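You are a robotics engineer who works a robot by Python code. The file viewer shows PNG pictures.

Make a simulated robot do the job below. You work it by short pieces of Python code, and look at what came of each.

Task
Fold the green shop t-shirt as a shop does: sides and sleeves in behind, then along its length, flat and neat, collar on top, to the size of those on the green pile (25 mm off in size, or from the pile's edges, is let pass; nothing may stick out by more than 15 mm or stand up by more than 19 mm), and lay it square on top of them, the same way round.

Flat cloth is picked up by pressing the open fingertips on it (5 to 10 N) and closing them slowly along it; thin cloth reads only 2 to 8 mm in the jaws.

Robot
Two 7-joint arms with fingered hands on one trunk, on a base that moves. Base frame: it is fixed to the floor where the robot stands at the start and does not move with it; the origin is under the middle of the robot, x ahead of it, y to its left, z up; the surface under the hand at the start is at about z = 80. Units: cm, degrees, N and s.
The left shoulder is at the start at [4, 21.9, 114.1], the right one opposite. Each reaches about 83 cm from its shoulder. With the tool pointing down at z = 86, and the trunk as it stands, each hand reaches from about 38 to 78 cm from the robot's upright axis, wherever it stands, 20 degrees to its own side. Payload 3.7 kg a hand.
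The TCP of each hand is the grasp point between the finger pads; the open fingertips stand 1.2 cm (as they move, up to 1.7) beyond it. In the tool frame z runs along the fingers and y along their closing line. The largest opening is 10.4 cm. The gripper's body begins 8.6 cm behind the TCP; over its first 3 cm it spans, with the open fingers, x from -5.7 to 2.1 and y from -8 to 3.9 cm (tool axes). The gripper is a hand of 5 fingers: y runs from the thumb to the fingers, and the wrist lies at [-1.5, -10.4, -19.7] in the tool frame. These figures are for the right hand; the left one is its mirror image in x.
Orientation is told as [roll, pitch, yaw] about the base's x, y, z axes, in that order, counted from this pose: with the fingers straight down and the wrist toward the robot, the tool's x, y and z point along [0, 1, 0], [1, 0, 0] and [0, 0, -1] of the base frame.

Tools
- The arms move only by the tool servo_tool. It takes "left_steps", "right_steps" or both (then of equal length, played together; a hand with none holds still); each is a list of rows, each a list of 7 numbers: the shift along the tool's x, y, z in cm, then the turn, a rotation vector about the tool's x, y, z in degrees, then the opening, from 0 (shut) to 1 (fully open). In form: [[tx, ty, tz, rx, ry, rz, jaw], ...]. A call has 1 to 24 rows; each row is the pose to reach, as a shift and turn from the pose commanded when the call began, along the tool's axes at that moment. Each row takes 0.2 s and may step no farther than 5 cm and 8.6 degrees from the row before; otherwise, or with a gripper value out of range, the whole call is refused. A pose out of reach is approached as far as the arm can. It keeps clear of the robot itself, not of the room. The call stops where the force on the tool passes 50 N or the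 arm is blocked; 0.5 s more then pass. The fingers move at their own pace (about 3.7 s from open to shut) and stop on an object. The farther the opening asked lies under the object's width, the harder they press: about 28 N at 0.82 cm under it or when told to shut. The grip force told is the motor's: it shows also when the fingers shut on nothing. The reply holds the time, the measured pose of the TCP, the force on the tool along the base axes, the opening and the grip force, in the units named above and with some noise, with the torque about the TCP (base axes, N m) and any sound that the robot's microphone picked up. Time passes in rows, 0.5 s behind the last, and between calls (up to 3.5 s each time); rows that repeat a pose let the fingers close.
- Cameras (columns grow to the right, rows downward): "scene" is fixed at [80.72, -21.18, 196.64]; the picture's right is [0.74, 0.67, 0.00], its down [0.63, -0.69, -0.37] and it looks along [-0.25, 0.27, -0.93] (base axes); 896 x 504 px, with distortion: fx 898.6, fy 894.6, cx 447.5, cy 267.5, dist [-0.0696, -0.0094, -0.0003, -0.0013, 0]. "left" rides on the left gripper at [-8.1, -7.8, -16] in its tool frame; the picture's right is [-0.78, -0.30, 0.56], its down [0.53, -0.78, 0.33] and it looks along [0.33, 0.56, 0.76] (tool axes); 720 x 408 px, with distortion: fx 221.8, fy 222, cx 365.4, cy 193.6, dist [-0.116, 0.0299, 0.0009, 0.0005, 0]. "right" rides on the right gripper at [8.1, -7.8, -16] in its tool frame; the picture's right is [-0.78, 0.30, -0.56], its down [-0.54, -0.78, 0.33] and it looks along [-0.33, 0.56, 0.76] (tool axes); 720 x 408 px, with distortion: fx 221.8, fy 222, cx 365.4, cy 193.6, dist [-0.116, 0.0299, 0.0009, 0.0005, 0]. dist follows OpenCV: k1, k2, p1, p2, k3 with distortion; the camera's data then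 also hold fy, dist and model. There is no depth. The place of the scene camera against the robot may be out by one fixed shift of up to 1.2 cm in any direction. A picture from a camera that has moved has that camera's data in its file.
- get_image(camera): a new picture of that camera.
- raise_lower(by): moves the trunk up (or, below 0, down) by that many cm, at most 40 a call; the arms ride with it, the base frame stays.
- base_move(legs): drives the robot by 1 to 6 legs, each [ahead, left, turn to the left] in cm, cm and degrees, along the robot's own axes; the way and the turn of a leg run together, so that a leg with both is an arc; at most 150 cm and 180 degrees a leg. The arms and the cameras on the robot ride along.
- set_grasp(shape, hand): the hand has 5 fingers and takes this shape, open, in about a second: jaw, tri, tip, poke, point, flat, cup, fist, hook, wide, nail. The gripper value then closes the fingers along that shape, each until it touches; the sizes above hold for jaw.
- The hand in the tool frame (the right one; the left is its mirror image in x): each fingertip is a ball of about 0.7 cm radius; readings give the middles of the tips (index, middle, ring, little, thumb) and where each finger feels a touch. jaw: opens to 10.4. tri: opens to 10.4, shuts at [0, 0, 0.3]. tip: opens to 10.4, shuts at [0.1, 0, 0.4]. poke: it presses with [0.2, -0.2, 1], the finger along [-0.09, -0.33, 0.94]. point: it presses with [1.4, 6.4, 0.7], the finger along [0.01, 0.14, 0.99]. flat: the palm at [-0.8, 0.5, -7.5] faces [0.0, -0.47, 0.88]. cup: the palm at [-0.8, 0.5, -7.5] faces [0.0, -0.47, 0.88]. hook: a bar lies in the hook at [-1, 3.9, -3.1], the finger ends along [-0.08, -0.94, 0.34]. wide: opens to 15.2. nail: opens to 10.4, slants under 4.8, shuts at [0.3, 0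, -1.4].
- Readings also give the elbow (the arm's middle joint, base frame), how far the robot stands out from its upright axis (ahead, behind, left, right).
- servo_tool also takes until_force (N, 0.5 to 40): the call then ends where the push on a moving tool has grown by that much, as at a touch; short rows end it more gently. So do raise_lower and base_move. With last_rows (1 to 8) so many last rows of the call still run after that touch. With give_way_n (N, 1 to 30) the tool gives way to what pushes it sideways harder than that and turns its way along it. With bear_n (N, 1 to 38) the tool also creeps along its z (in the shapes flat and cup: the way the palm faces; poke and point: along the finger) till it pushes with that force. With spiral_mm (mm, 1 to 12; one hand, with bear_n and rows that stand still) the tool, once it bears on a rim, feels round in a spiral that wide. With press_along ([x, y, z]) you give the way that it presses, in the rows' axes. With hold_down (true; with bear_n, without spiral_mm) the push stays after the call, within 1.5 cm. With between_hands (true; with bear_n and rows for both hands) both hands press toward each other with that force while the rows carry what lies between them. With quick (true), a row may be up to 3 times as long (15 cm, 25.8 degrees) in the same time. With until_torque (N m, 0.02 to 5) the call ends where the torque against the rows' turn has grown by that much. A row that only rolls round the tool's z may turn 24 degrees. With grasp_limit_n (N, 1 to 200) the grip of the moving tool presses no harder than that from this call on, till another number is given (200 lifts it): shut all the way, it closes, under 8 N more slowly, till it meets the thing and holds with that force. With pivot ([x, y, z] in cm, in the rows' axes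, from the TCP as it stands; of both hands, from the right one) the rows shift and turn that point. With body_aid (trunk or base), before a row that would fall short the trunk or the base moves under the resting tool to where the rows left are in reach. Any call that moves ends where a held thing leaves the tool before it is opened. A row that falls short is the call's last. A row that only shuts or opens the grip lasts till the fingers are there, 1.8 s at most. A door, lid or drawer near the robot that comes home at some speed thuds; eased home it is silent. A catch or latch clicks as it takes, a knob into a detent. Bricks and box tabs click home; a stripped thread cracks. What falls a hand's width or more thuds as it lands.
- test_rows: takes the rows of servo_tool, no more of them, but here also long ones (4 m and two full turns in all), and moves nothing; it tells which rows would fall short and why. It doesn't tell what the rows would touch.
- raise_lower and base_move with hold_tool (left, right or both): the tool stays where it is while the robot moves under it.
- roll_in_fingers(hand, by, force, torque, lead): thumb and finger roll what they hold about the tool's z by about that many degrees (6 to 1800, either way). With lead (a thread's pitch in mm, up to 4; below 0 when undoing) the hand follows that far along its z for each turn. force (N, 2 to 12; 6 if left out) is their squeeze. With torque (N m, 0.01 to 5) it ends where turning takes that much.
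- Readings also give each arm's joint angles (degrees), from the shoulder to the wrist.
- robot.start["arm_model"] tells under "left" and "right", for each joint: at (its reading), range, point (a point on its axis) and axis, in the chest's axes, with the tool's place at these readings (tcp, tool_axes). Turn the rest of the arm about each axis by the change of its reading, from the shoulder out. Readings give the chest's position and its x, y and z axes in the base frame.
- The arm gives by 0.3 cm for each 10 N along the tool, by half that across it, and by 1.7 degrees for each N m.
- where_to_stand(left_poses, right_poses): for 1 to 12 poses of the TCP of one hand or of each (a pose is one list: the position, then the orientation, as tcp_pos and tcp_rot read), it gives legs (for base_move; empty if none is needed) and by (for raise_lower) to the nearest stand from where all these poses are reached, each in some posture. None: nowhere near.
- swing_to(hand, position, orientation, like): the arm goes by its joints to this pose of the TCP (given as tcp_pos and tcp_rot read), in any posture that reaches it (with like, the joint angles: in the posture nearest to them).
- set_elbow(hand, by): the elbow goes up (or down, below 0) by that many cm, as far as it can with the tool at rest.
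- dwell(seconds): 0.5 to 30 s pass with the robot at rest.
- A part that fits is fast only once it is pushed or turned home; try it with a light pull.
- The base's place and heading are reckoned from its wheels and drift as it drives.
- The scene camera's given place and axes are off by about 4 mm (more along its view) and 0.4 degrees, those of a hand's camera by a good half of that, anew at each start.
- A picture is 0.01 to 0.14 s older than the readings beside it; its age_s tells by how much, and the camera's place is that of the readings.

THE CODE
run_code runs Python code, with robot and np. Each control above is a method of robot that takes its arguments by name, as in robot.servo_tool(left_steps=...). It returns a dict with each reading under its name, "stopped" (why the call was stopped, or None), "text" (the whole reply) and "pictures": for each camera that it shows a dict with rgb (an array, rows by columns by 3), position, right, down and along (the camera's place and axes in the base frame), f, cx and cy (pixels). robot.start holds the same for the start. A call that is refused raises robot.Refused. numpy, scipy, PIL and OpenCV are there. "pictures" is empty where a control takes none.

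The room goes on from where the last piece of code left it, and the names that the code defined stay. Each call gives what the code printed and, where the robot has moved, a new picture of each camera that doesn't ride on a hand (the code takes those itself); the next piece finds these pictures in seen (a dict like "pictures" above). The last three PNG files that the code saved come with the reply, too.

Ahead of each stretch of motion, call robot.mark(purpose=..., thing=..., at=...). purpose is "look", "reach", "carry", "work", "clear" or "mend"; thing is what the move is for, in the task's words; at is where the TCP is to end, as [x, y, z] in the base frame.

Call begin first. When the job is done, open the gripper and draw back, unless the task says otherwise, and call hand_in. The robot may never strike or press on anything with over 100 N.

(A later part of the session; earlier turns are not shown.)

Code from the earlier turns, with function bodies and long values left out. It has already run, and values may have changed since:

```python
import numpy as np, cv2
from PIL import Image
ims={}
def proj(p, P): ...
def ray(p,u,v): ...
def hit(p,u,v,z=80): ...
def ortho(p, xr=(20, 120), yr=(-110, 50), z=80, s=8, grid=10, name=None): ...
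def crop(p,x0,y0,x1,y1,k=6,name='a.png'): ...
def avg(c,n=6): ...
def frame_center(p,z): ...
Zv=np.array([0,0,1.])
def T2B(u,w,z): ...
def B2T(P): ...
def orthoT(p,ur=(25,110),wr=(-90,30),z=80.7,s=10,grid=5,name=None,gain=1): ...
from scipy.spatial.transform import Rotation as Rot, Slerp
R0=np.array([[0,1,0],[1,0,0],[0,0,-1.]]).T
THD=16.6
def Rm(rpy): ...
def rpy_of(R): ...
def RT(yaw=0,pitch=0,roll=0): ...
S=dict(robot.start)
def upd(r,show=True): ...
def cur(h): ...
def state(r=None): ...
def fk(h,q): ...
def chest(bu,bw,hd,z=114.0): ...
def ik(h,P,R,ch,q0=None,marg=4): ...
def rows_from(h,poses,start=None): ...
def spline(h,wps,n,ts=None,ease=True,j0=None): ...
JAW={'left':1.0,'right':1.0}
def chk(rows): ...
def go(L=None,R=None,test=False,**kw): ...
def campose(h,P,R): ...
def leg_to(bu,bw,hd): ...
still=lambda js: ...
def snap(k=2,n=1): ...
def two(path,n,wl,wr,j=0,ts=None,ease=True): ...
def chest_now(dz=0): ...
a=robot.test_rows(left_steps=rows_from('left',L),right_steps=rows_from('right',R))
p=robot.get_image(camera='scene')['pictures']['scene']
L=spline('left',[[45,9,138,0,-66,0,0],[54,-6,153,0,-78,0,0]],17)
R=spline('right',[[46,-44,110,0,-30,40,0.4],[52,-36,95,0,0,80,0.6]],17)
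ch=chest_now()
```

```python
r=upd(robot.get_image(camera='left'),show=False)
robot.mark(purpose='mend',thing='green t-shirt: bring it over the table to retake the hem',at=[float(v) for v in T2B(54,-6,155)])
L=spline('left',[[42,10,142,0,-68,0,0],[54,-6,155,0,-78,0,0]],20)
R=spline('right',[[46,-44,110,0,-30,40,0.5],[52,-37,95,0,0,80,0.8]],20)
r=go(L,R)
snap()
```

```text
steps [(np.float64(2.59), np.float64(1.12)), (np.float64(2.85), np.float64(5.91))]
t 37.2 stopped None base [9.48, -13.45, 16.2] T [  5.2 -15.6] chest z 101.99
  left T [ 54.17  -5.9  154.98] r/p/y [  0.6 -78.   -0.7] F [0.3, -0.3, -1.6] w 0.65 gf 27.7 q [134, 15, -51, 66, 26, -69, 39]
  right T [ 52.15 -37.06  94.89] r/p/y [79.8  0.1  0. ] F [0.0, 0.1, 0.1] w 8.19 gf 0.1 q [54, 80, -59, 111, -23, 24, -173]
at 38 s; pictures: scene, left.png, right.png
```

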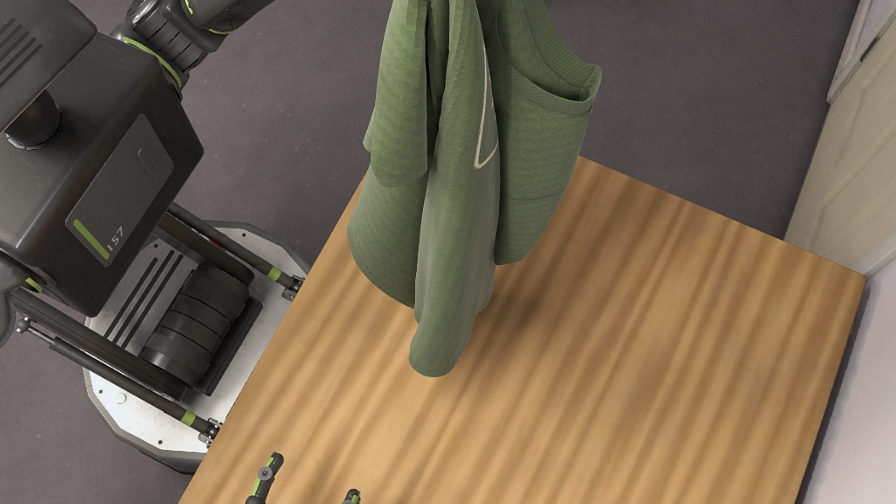

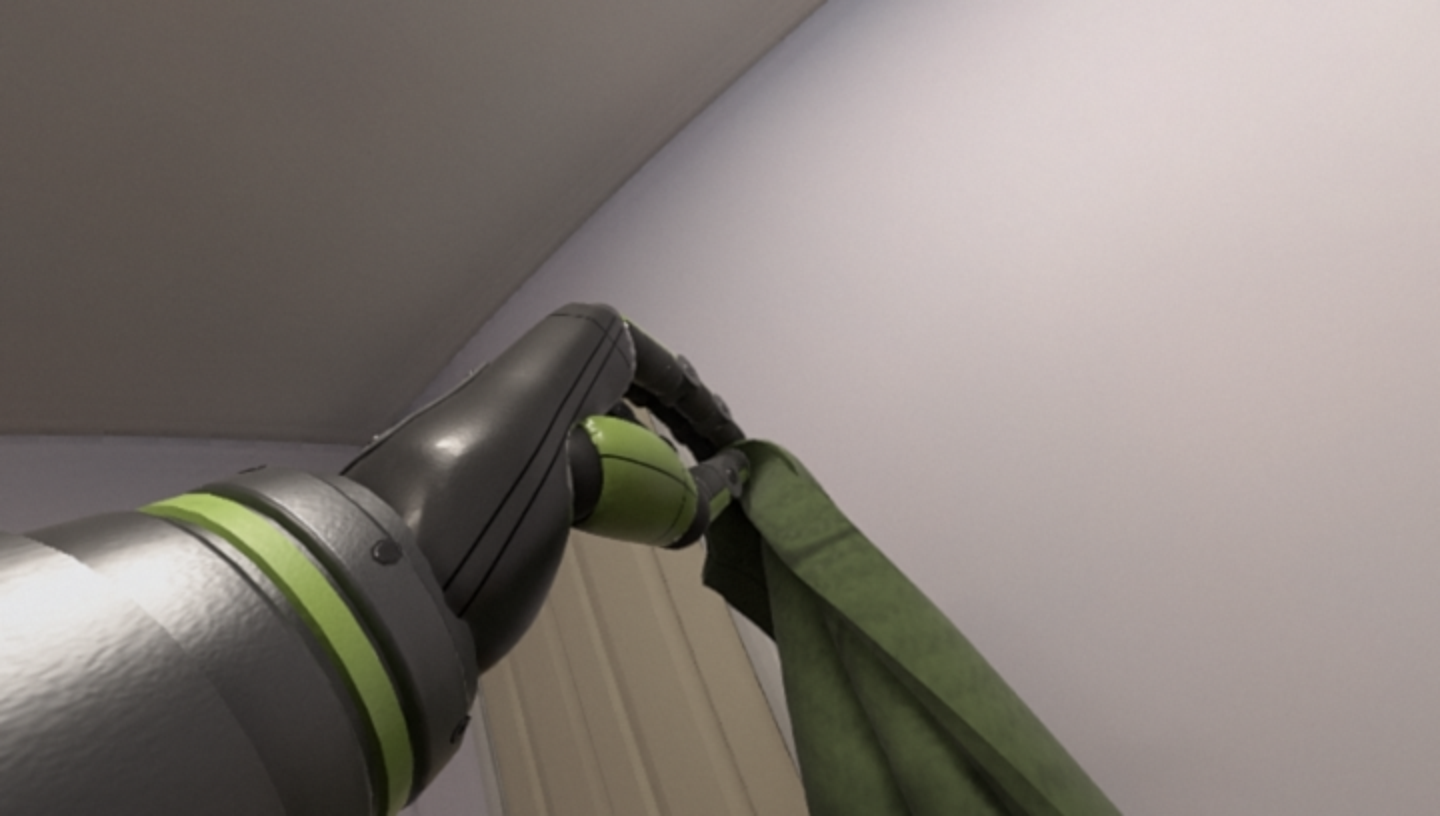

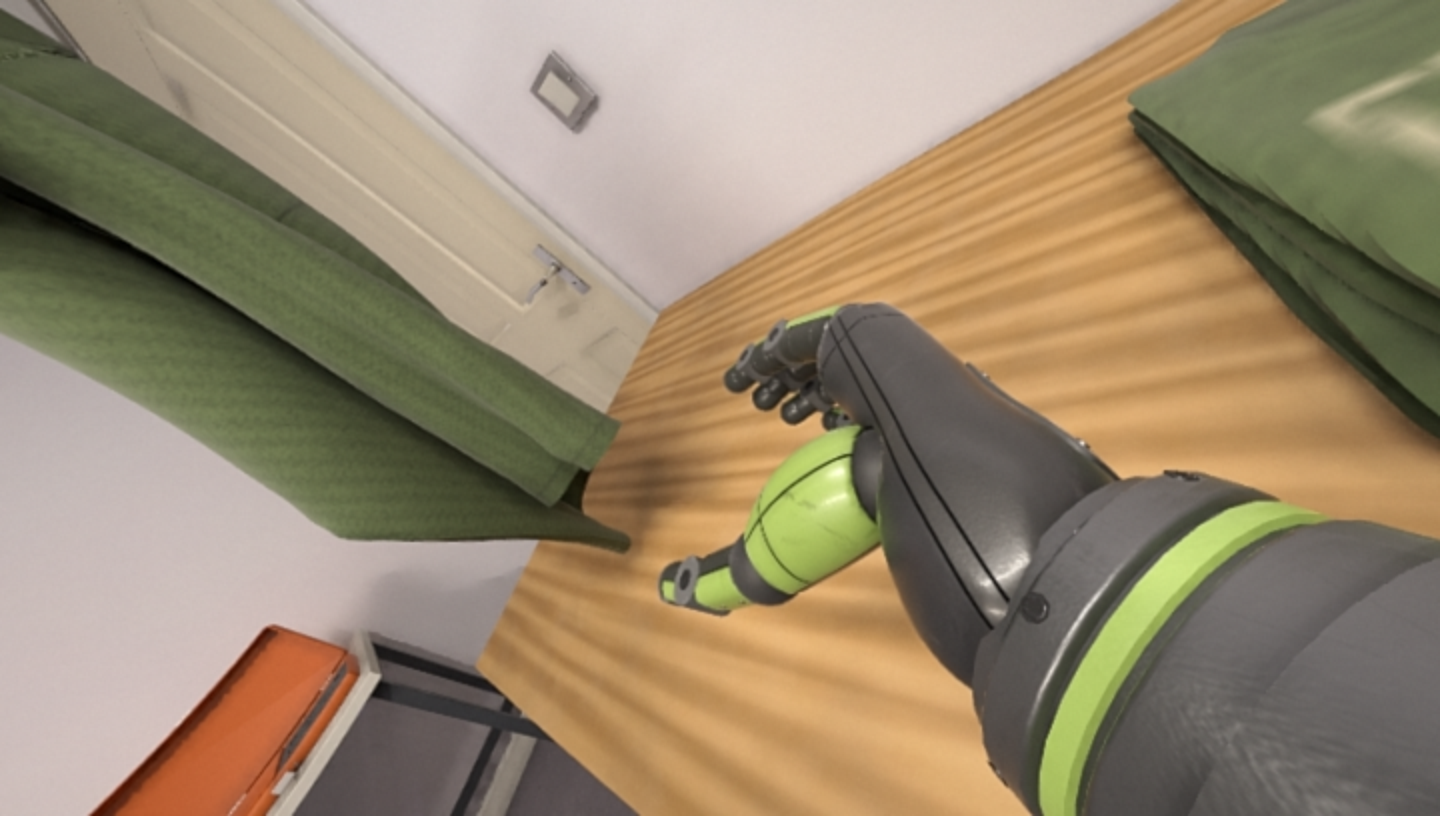

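```python
def view(p,target,fov=60,size=(900,1000),name=None,gain=1,up=Zv):
    a=np.asarray(target)-p['position'];a/=np.linalg.norm(a)
    rt=np.cross(a,up);rt/=np.linalg.norm(rt);dn=np.cross(a,rt)
    f=size[1]/2/np.tan(np.radians(fov/2))
    X,Y=np.meshgrid(np.arange(size[0])-size[0]/2,np.arange(size[1])-size[1]/2)
    P=p['position']+a*f+X[...,None]*rt+Y[...,None]*dn
    uv=proj(p,P).astype(np.float32)
    im=cv2.remap(p['rgb'],uv[...,0],uv[...,1],cv2.INTER_CUBIC)
    im=np.clip(255*(im/255.)**(1/gain),0,255).astype(np.uint8)
    if name: Image.fromarray(im).save(name)
    return dict(position=p['position'],right=rt,down=dn,along=a,f=f,fy=f,cx=size[0]/2,cy=size[1]/2,dist=np.zeros(5),rgb=im)
for c in('scene','right'): ims[c]=avg(c,5)
V=view(ims['right'],T2B(54,-8,105),70,name='a.png',gain=1.3)
crop(ims['scene'],320,0,640,420,3,'b.png')
```

```text
at 41 s; pictures: a.png, b.png
```

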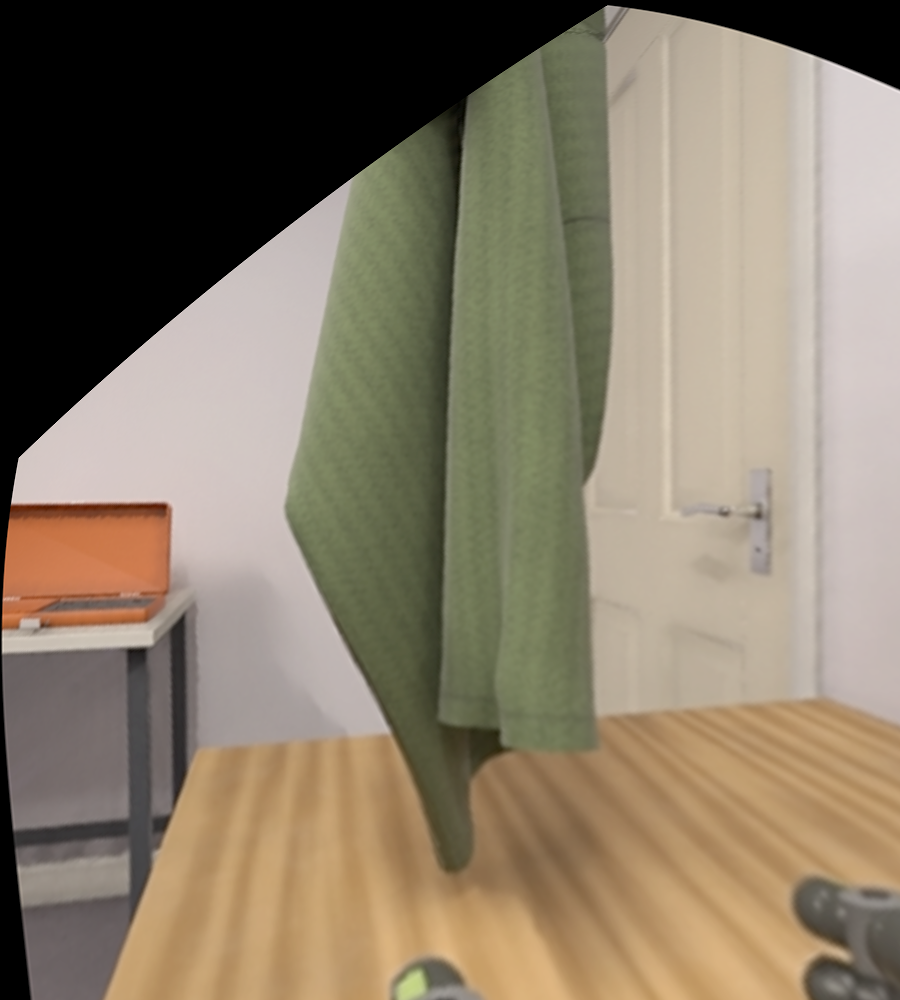

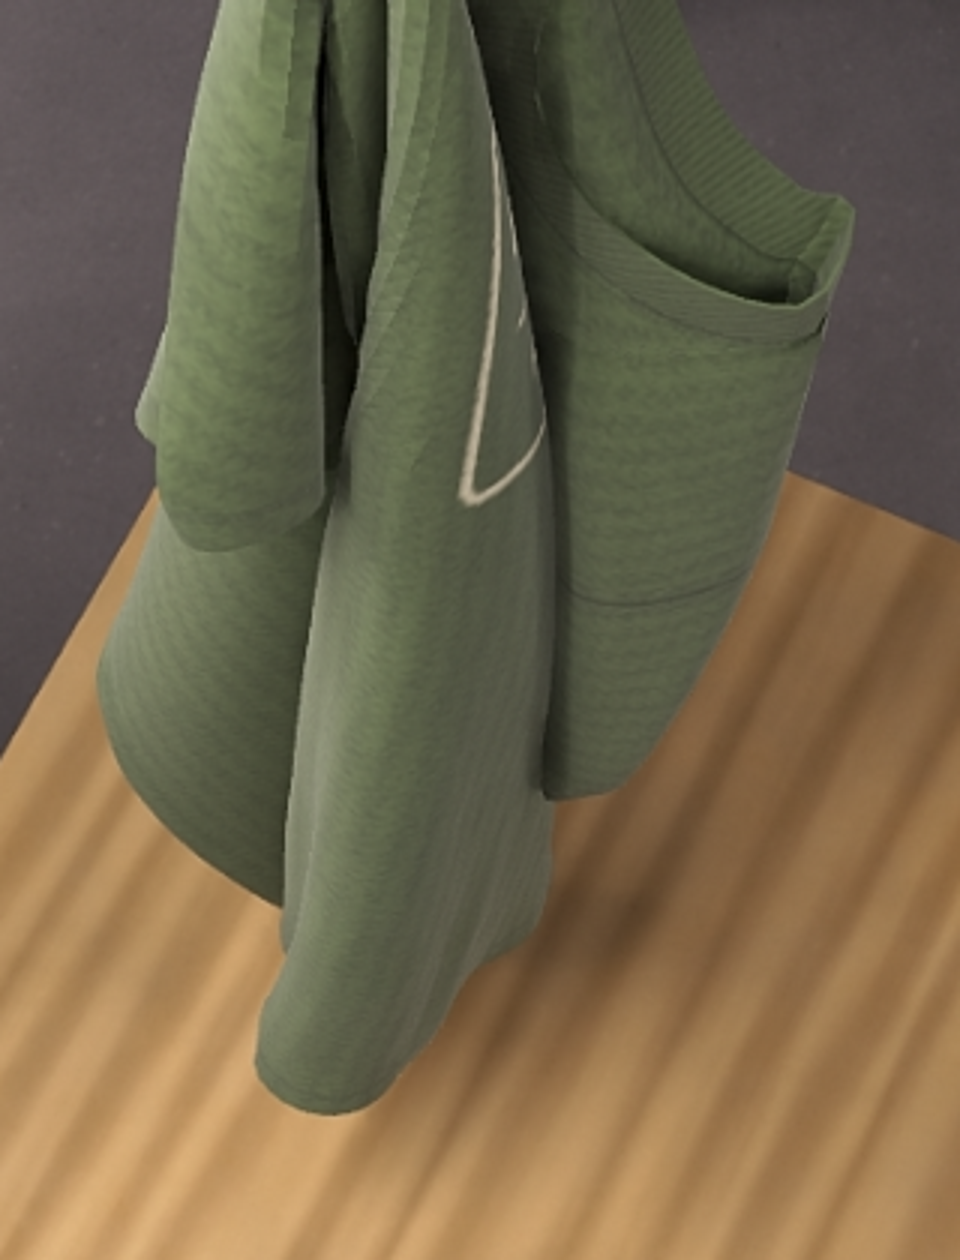

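```python
def tri(rays):
    A=np.zeros((3,3));b=np.zeros(3)
    for o,d in rays:
        M=np.eye(3)-np.outer(d,d);A+=M;b+=M@o
    P=np.linalg.solve(A,b)
    return P,max(np.linalg.norm((np.eye(3)-np.outer(d,d))@(P-o)) for o,d in rays)
SC_OFF=T2B(0.75,0.6,0)   # scene camera against the hand cameras
def sc(p):
    q=dict(p);q['position']=p['position']+SC_OFF;return q
s_=sc(ims['scene'])
def rs(a,b): return (s_['position'],ray(s_,320+a/3-0.33,b/3-0.33))
def rv(a,b): return (V['position'],ray(V,a,b))
for nm,a,b in[('tip',(330,1113),(570,750)),('left',(256,1060),(503,745)),('right',(400,1078),(597,748)),('2nd',(283,950),(440,722)),('F side kink',(98,675),(287,512))]:
    P,e=tri([rs(*a),rv(*b)]);print(nm,B2T(P).round(1),round(e,2))
orthoT(s_,name='a.png',ur=(35,75),wr=(-25,15),z=90.5,s=22)
V2=view(ims['right'],T2B(53,-10,91),28,size=(1000,900),name='b.png',gain=1.5)
```

```text
tip [ 57.9 -18.7  92.8] 0.27
left [ 54.5 -18.2  93.2] 0.12
right [ 60.1 -16.2  91.9] 0.12
2nd [ 52.9 -13.3  92.7] 0.61
F side kink [ 44.3 -10.  104.3] 0.16
at 41 s; pictures: a.png, b.png
```

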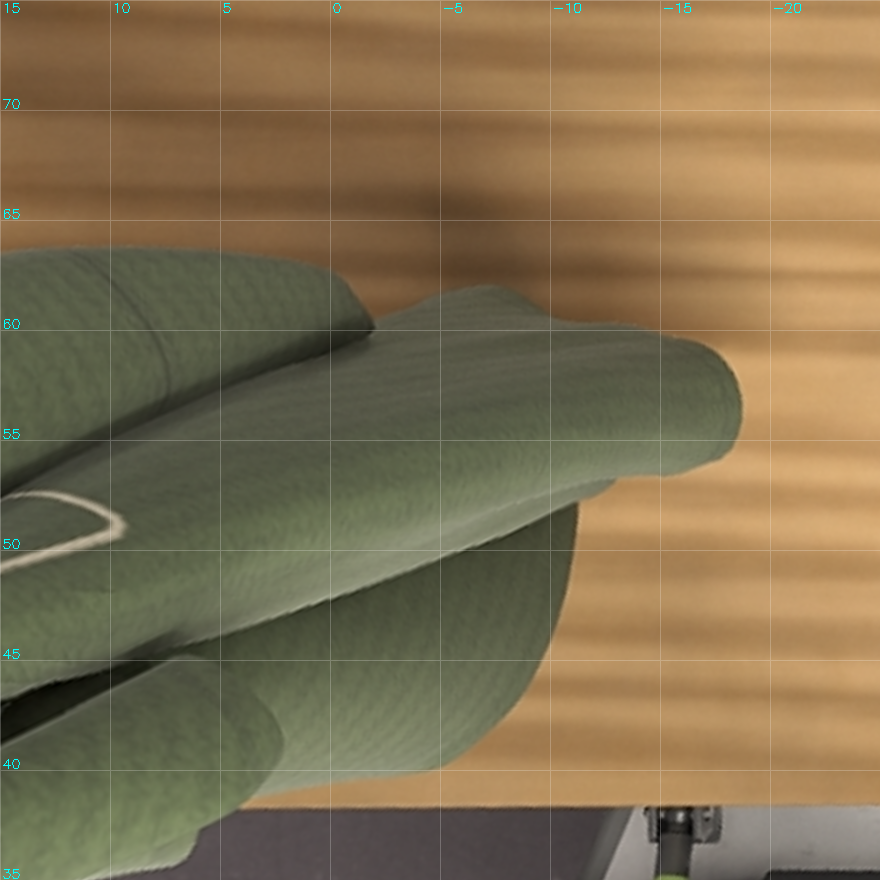

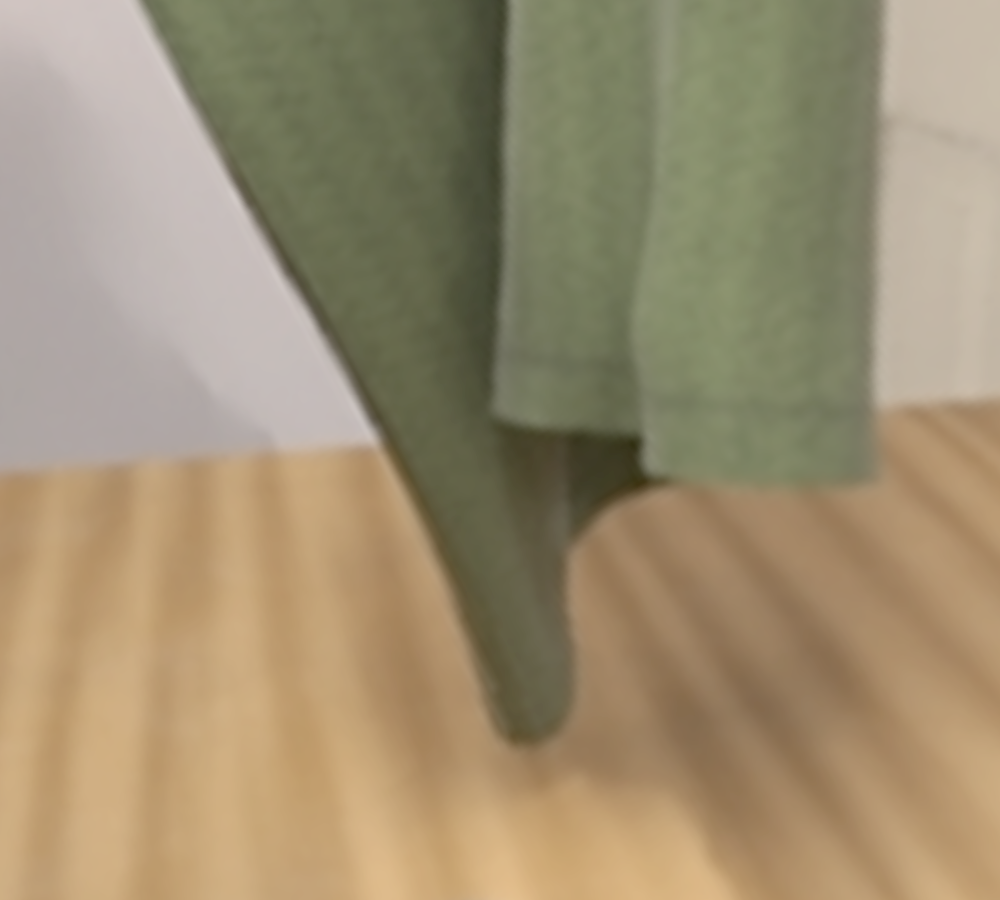

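```python
robot.mark(purpose='mend',thing='green t-shirt: retake the hem on the fold line',at=[float(v) for v in T2B(57.1,-14.7,97.5)])
R=spline('right',[[56.8,-25,98,0,0,80,0.85],[57.1,-14.7,97.5,0,0,80,0.8]],12,ts=[0.55,1])
a=robot.test_rows(right_steps=rows_from('right',R));print(a['text'])
if 'fall short' not in a['text']:
    r=go(None,R)
    ims['right']=avg('right',1)
    Image.fromarray(ims['right']['rgb']).resize((1440,816),Image.BICUBIC).save('right.png')
```

```text
every row is in reach
right fingertips at the last pose, as now bent (base frame): [[63.4, 4.1, 98.2], [63.5, 3.8, 96.4], [63.6, 3.3, 94.9], [64.0, 1.6, 93.7], [54.1, 1.1, 97.5]]
steps [(np.float64(2.79), np.float64(0.06))]
t 43.6 stopped None base [9.48, -13.45, 16.2] T [  5.2 -15.6] chest z 101.92
  left T [ 54.19  -5.85 154.93] r/p/y [  0.6 -78.   -0.7] F [0.0, -0.2, -1.5] w 0.65 gf 28.0 q [134, 15, -51, 66, 26, -70, 39]
  right T [ 57.16 -14.67  97.65] r/p/y [80.2  0.2  0.1] F [0.0, 0.0, 0.2] w 8.5 gf 0.0 q [116, 38, -128, 111, -48, -20, -122]
at 44 s; pictures: scene, right.png
```

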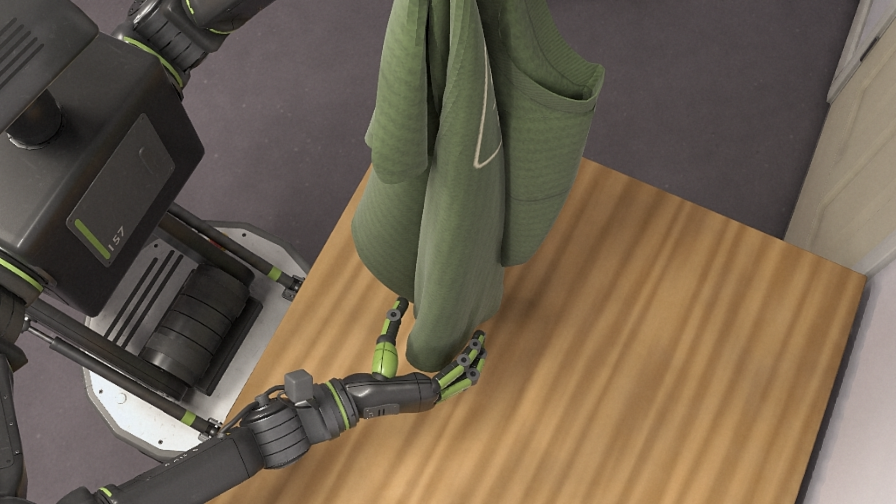

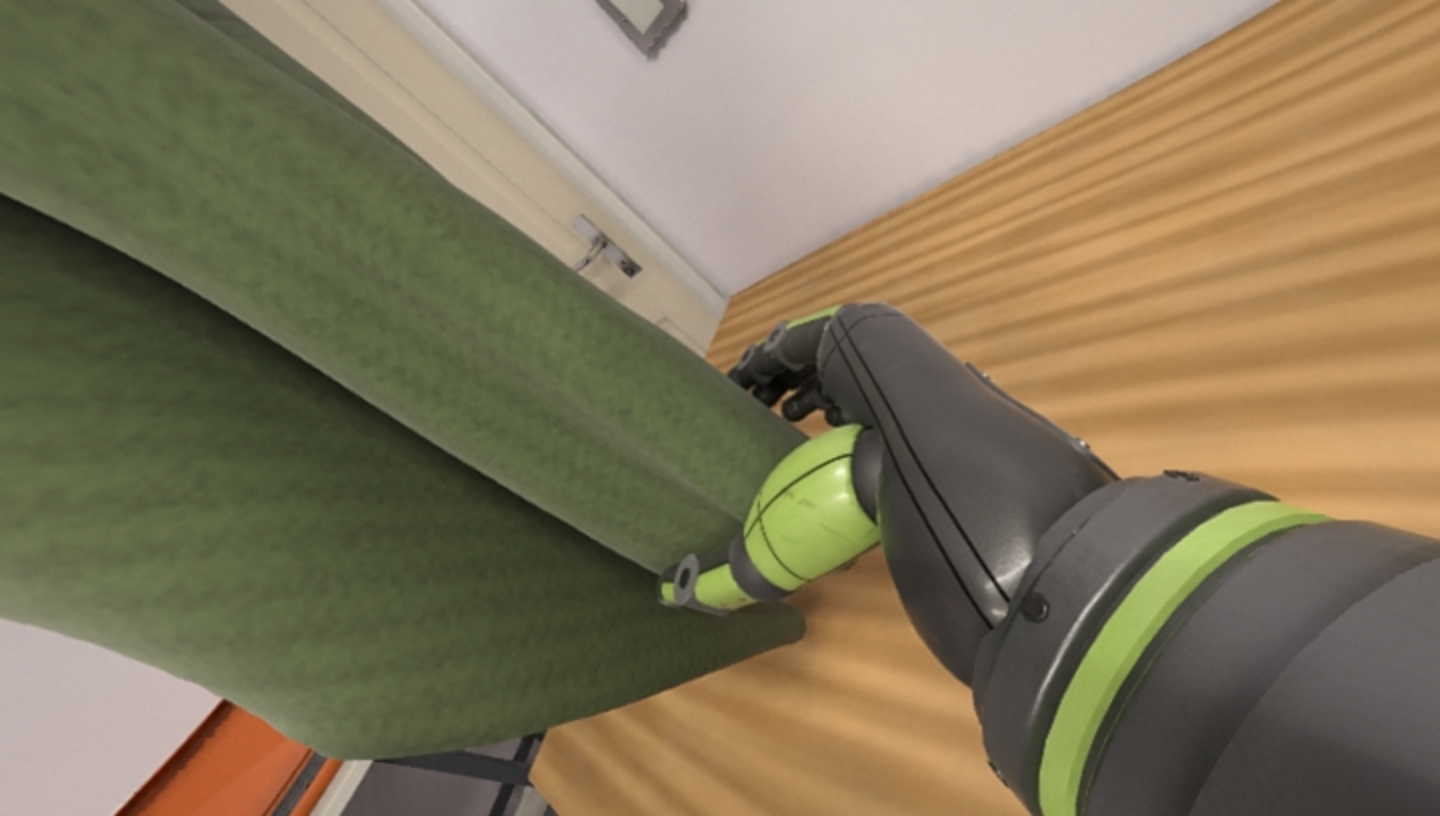

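```python
r=upd(robot.servo_tool(right_steps=still([0,0,0,0,0])))
JAW['right']=0
print(r['text'])
snap()
```

```text
t 47.9 stopped None base [9.48, -13.45, 16.2] T [  5.2 -15.6] chest z 101.92
  left T [ 54.21  -5.82 154.91] r/p/y [  0.5 -78.   -0.7] F [0.0, -0.3, -1.5] w 0.65 gf 27.4 q [134, 15, -51, 66, 26, -70, 39]
  right T [ 57.14 -14.66  97.63] r/p/y [80.2  0.3  0.2] F [0.1, 0.0, 0.2] w 0.0 gf 27.9 q [116, 38, -128, 111, -48, -20, -122]
t: 47.9
left_tcp_pos: [53.61, 9.91, 154.91]
left_tcp_rot: [0.5, -78.0, 15.9]
left_force: [0.0, -0.3, -1.5]
left_mean force: [0.09, -0.3, -1.55]
left_torque: [-0.01, 0.0, 0.04]
left_grip_width: 0.65
left_grip_force: 27.4
left_shape: jaw
left_fingertips: [[-0.37, 1.37, 0.37], [1.1, 1.14, 0.41], [2.73, 0.53, -0.04], [4.31, 0.82, -1.14], [0.04, -0.06, -0.08]]
left_joint angles: [134.1, 15.0, -51.4, 66.5, 25.6, -69.5, 38.9]
left_elbow: [26.1, 20.32, 124.51]
right_tcp_pos: [58.95, 2.28, 97.63]
right_tcp_rot: [80.2, 0.3, 16.8]
right_force: [0.1, 0.0, 0.2]
right_mean force: [-0.01, 0.01, 0.14]
right_torque: [-0.02, 0.0, 0.01]
right_grip_width: 0.0
right_grip_force: 27.9
right_shape: jaw
right_fingertips: [[0.61, 0.37, 0.37], [-1.23, 0.18, 0.43], [-2.77, -0.06, -0.02], [-4.33, 0.16, -1.19], [0.09, -0.93, 0.39]]
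right_joint angles: [115.7, 38.3, -127.7, 110.9, -48.4, -20.3, -121.8]
right_elbow: [47.6, -45.3, 112.12]
right joints allow a turn about the tool's z of: [360.0, -160.0]
trunk travel left (down, up): [-25.8, 21.4]
robot x, y, heading: [9.48, -13.45, 16.2]
stands out: [56.0, 42.0, 36.0, 48.0]
chest position: [9.78, -14.27, 101.92]
chest axes: [[0.9606, 0.2779, -0.0016], [-0.2779, 0.9606, 0.0004], [0.0017, 0.0001, 1.0]]
at 48 s; pictures: scene, left.png, right.png
```

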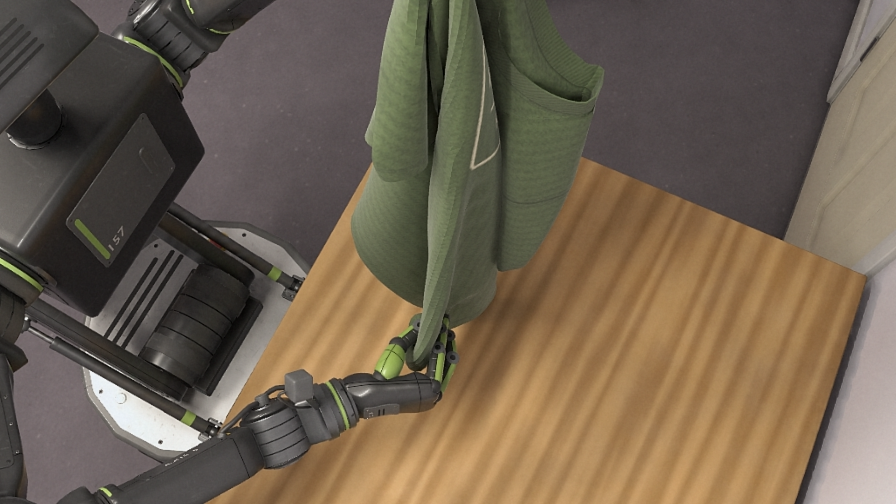

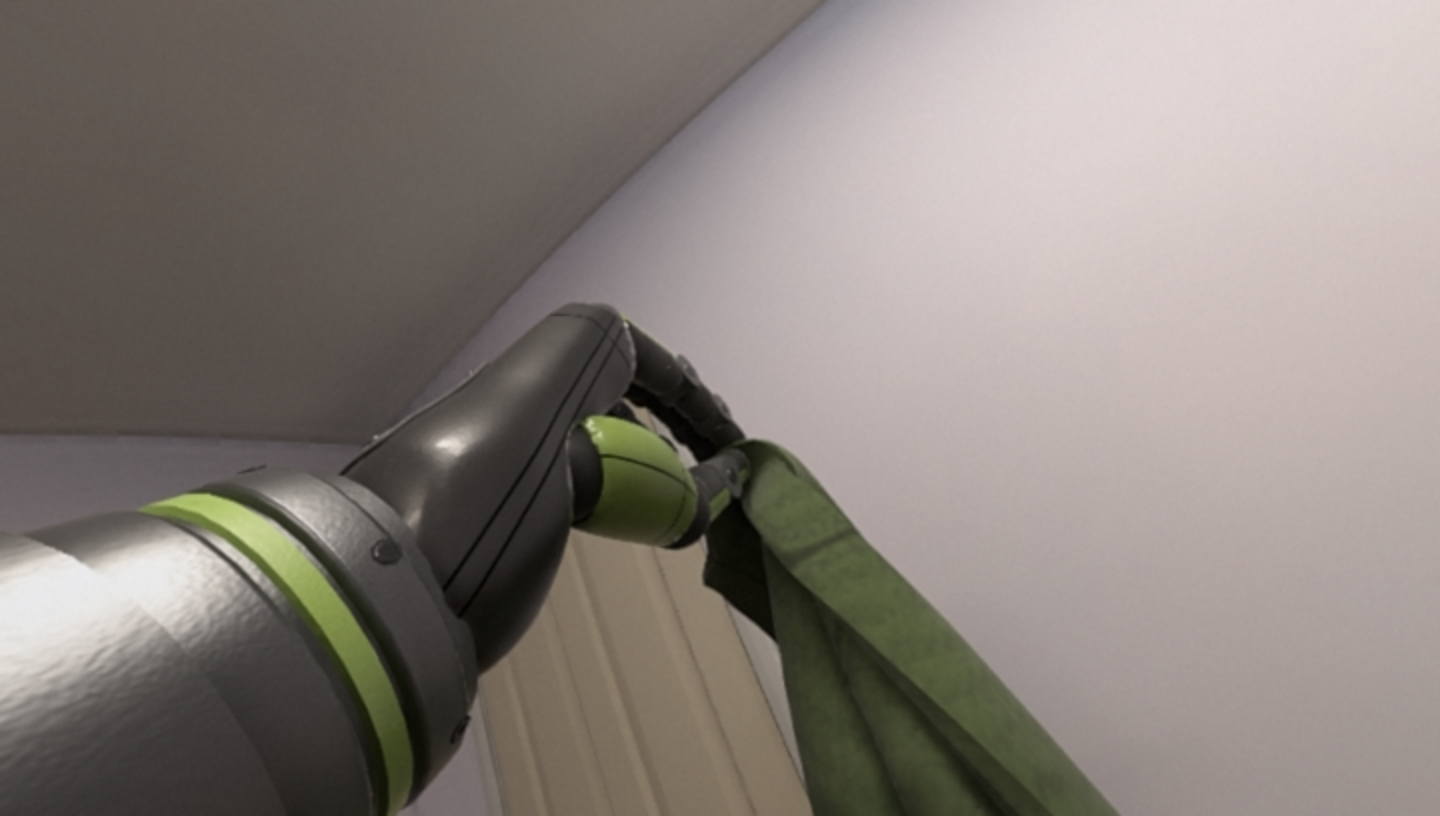

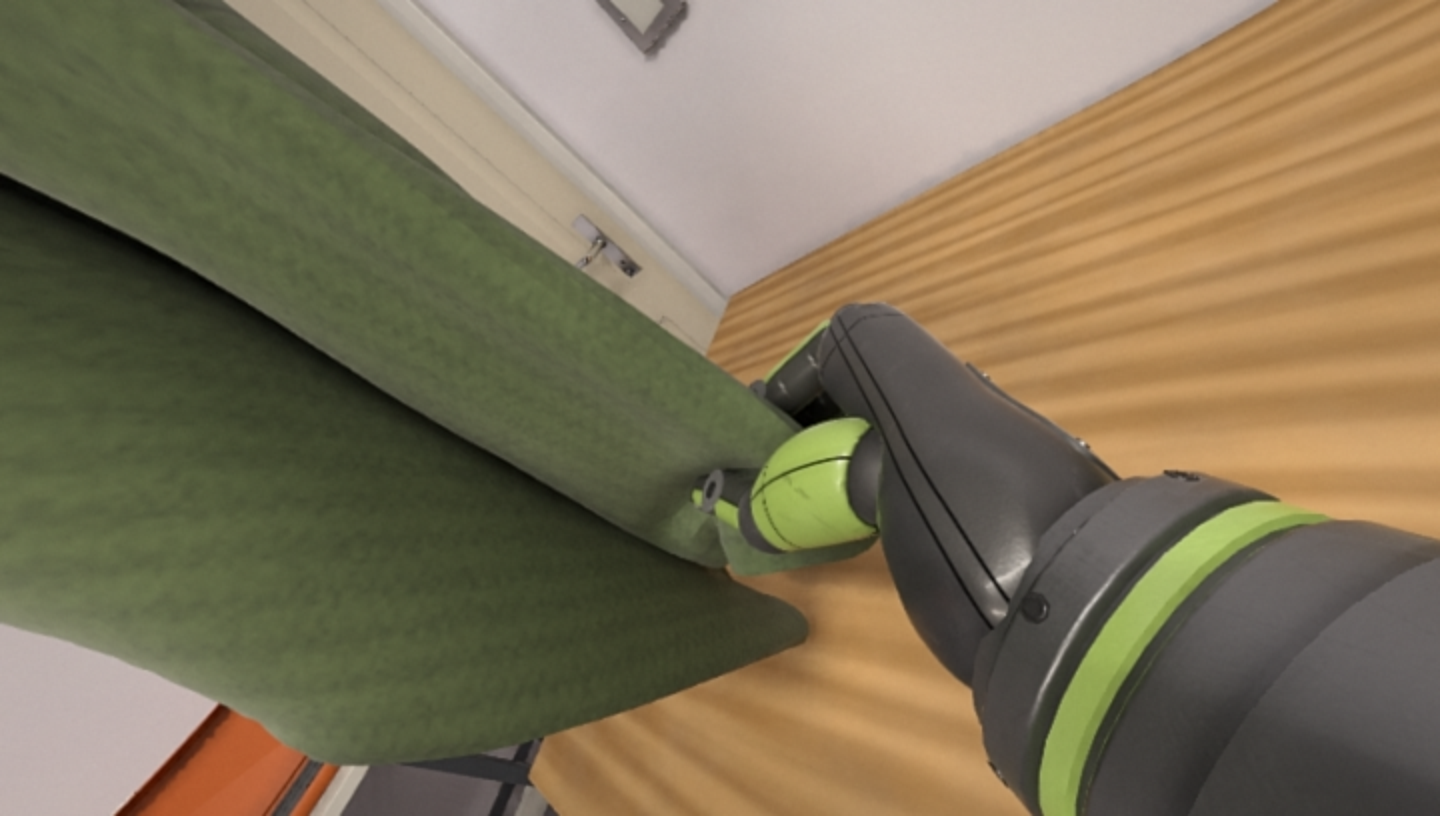

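```python
def easef(n,k=None):
    x=np.arange(1,n+1)/n;k=k or min(0.3,3/n);v=1/(1-k)
    return np.where(x<k,v*x*x/(2*k),np.where(x>1-k,1-v*(1-x)**2/(2*k),v*(x-k/2)))
RTZ=Rot.from_euler('z',THD,degrees=True).as_matrix()
pl,Rl=cur('left');pr,Rr=cur('right');pl=B2T(pl);pr=B2T(pr)
m0=(pl+pr)/2;d0=pl-pr;ph0=np.degrees(np.arctan2(d0[1],d0[2]))
L=[];R=[]
for x in easef(24):
    ph=np.radians(ph0+(90-ph0)*x);D=np.linalg.norm(d0)-0.8*min(1,x*5)
    du=d0[0]*(1-x);dd=np.sqrt(D*D-du*du)
    d=np.array([du,dd*np.sin(ph),dd*np.cos(ph)])
    m=np.array([m0[0]+(43-m0[0])*x**2,m0[1]+(-14.5-m0[1])*x,m0[2]+(134-m0[2])*x])
    L.append((T2B(*(m+d/2)),RT(0,-78+20*x,0),0))
    R.append((T2B(*(m-d/2)),RTZ@Rot.from_euler('yx',[-58*x,80*(1-x)],degrees=True).as_matrix()@R0,0))
print([chk(rows_from('left',L)),chk(rows_from('right',R))])
a=robot.test_rows(left_steps=rows_from('left',L),right_steps=rows_from('right',R));print(a['text'])
if 'fall short' not in a['text']:
    robot.mark(purpose='mend',thing='green t-shirt: spread it along the fold line',at=[float(v) for v in R[-1][0]])
    r=go(L,R)
    snap()
```

```text
[(np.float64(1.85), np.float64(0.95)), (np.float64(2.6), np.float64(4.71))]
right hand would fall short: row 7, 8, 9, 10, 11, 12, 13, 14, 15, 16, 17, 18, 19, 20, 21, 22, 23, 24 (row 7: joint 3, 7 at its end (1 is at the shoulder); short by 1.1 cm and 2.0 degrees; another posture of the arm reaches the last pose; with body_aid the robot looks for a place from which the rows are in reach)
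left fingertips at the last pose, as now bent (base frame): [[38.2, 25.6, 134.9], [37.8, 26.9, 134.8], [36.7, 28.3, 134.5], [35.4, 29.4, 135.3], [37.0, 25.5, 134.0]]
right fingertips at the last pose, as now bent (base frame): [[53.5, -28.3, 133.9], [53.9, -30.1, 133.7], [53.9, -31.7, 133.9], [53.5, -33.5, 134.7], [53.0, -29.1, 132.8]]
at 48 s; pictures: scene
```

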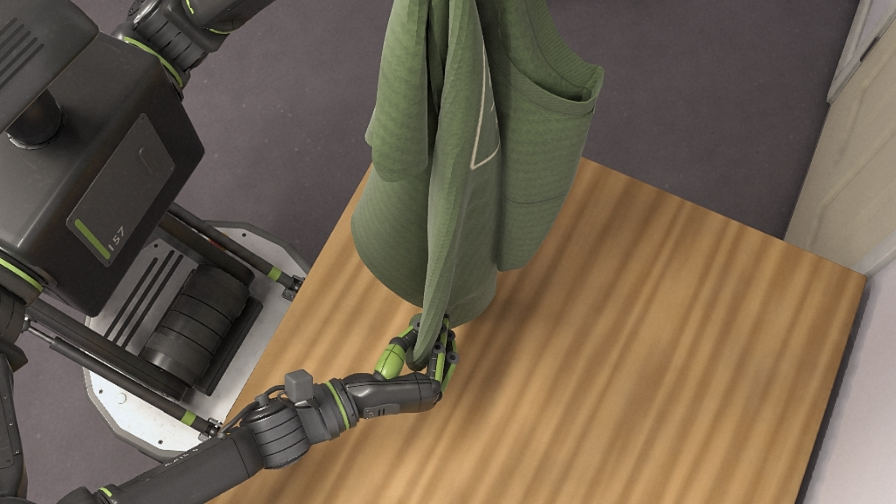

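```python
ch=chest_now()
qa=np.array(S['right_joint angles'])
qb,e=ik('right',T2B(44,-43,134),RT(0,-55),ch,[111,65,-36,117,-119,86,-140]);print(qb.round(),e)
def fkB(h,q,ch):
    p,r,_=fk(h,q);return ch[0]+ch[1]@p,ch[1]@r
for x in np.linspace(0,1,9):
    P,Rr=fkB('right',qa+(qb-qa)*x,ch);e=rpy_of(Rr);print(B2T(P).round(),(e-[0,0,THD]).round(),'tool x',B2T(Rr[:,0]).round(2))
# try simple families with the robot's own test
def fam(a_pitch,a_roll,a_yaw,pe=-58):
    L=[];R=[]
    for x in easef(24):
        ph=np.radians(ph0+(90-ph0)*x);D=np.linalg.norm(d0)-0.8*min(1,x*5)
        du=d0[0]*(1-x);dd=np.sqrt(D*D-du*du)
        d=np.array([du,dd*np.sin(ph),dd*np.cos(ph)])
        m=np.array([m0[0]+(43-m0[0])*x**2,m0[1]+(-14.5-m0[1])*x,m0[2]+(134-m0[2])*x])
        L.append((T2B(*(m+d/2)),RT(0,-78+20*x,0),0))
        f=lambda a: x**a if a>=1 else 1-(1-x)**(1/a)
        R.append((T2B(*(m-d/2)),RT(a_yaw*np.sin(np.pi*x),pe*f(a_pitch),80*(1-f(a_roll))),0))
    return L,R
for ap in(1,2,3):
  for ar in(1,0.6):
    for ay in(0,):
        L,R=fam(ap,ar,ay)
        a=robot.test_rows(left_steps=rows_from('left',L),right_steps=rows_from('right',R))
        print(ap,ar,ay,chk(rows_from('right',R)),a['text'].split('\n')[0][:200])
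```

```text
[ 122.   52.  -41.  112. -121.   97. -138.] 0.0004606025745415139
[ 57. -15.  98.] [80.  0.  0.] tool x [0.   0.17 0.99]
[ 53. -12. 102.] [72. -8. 12.] tool x [-0.19  0.28  0.94]
[ 50. -12. 106.] [ 59. -16.  21.] tool x [-0.4   0.4   0.82]
[ 49. -13. 109.] [ 44. -23.  28.] tool x [-0.58  0.51  0.64]
[ 49. -16. 113.] [ 28. -29.  32.] tool x [-0.66  0.63  0.41]
[ 50. -21. 118.] [ 13. -35.  32.] tool x [-0.63  0.76  0.18]
[ 50. -27. 124.] [  1. -41.  28.] tool x [-0.48  0.88  0.01]
[ 48. -34. 130.] [ -4. -49.  18.] tool x [-0.26  0.97 -0.05]
[ 44. -43. 134.] [  0. -55.   0.] tool x [-0.  1.  0.]
1 1 0 (np.float64(2.6), np.float64(4.71)) right hand would fall short: row 9, 10, 11, 12, 13, 14, 15, 16, 17, 18, 19, 20, 21, 22, 23, 24 (row 9: joint 3 at its end (1 is at the shoulder); short by 1.9 cm and 4.0 degrees; another posture of th
1 0.6 0 (np.float64(2.6), np.float64(6.55)) right hand would fall short: row 7, 8, 9, 10, 11, 12, 13, 14, 15, 16, 17, 18, 19, 20, 21, 22, 23, 24 (row 7: joint 3, 7 at its end (1 is at the shoulder); short by 1.5 cm and 4.0 degrees; another post
2 1 0 (np.float64(2.6), np.float64(6.28)) every row is in reach
2 0.6 0 (np.float64(2.6), np.float64(5.96)) every row is in reach
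3 1 0 (np.float64(2.6), np.float64(7.78)) every row is in reach
3 0.6 0 (np.float64(2.6), np.float64(6.91)) every row is in reach
at 48 s; pictures: scene
```

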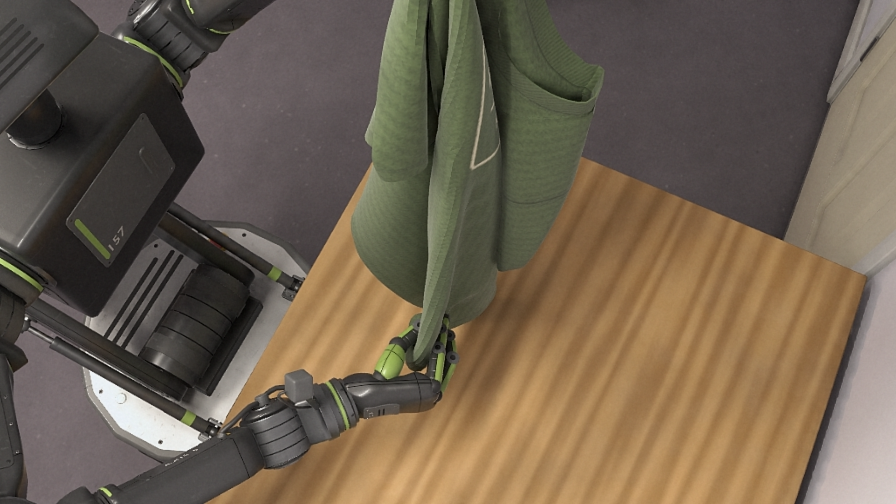

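```python
L,R=fam(2,1,12)
a=robot.test_rows(left_steps=rows_from('left',L),right_steps=rows_from('right',R));print(a['text'].split('\n')[0])
if 'fall short' in a['text']: L,R=fam(2,1,0)
robot.mark(purpose='mend',thing='green t-shirt: spread it along the fold line',at=[float(v) for v in R[-1][0]])
r=go(L,R)
snap()
```

```text
every row is in reach
steps [(np.float64(1.85), np.float64(0.95)), (np.float64(2.6), np.float64(7.21))]
t 54.3 stopped None base [9.48, -13.45, 16.2] T [  5.2 -15.6] chest z 101.89
  left T [ 42.97  13.93 133.99] r/p/y [ -0.2 -57.9   0.6] F [0.3, -0.6, -0.7] w 0.65 gf 27.9 q [119, 59, -36, 113, 60, -94, 38]
  right T [ 42.61 -43.1  133.86] r/p/y [ -0.1 -58.2   0.2] F [0.0, 0.5, -0.5] w 0.0 gf 27.8 q [150, 64, -77, 116, -111, 80, -128]
at 55 s; pictures: scene, left.png, right.png
```

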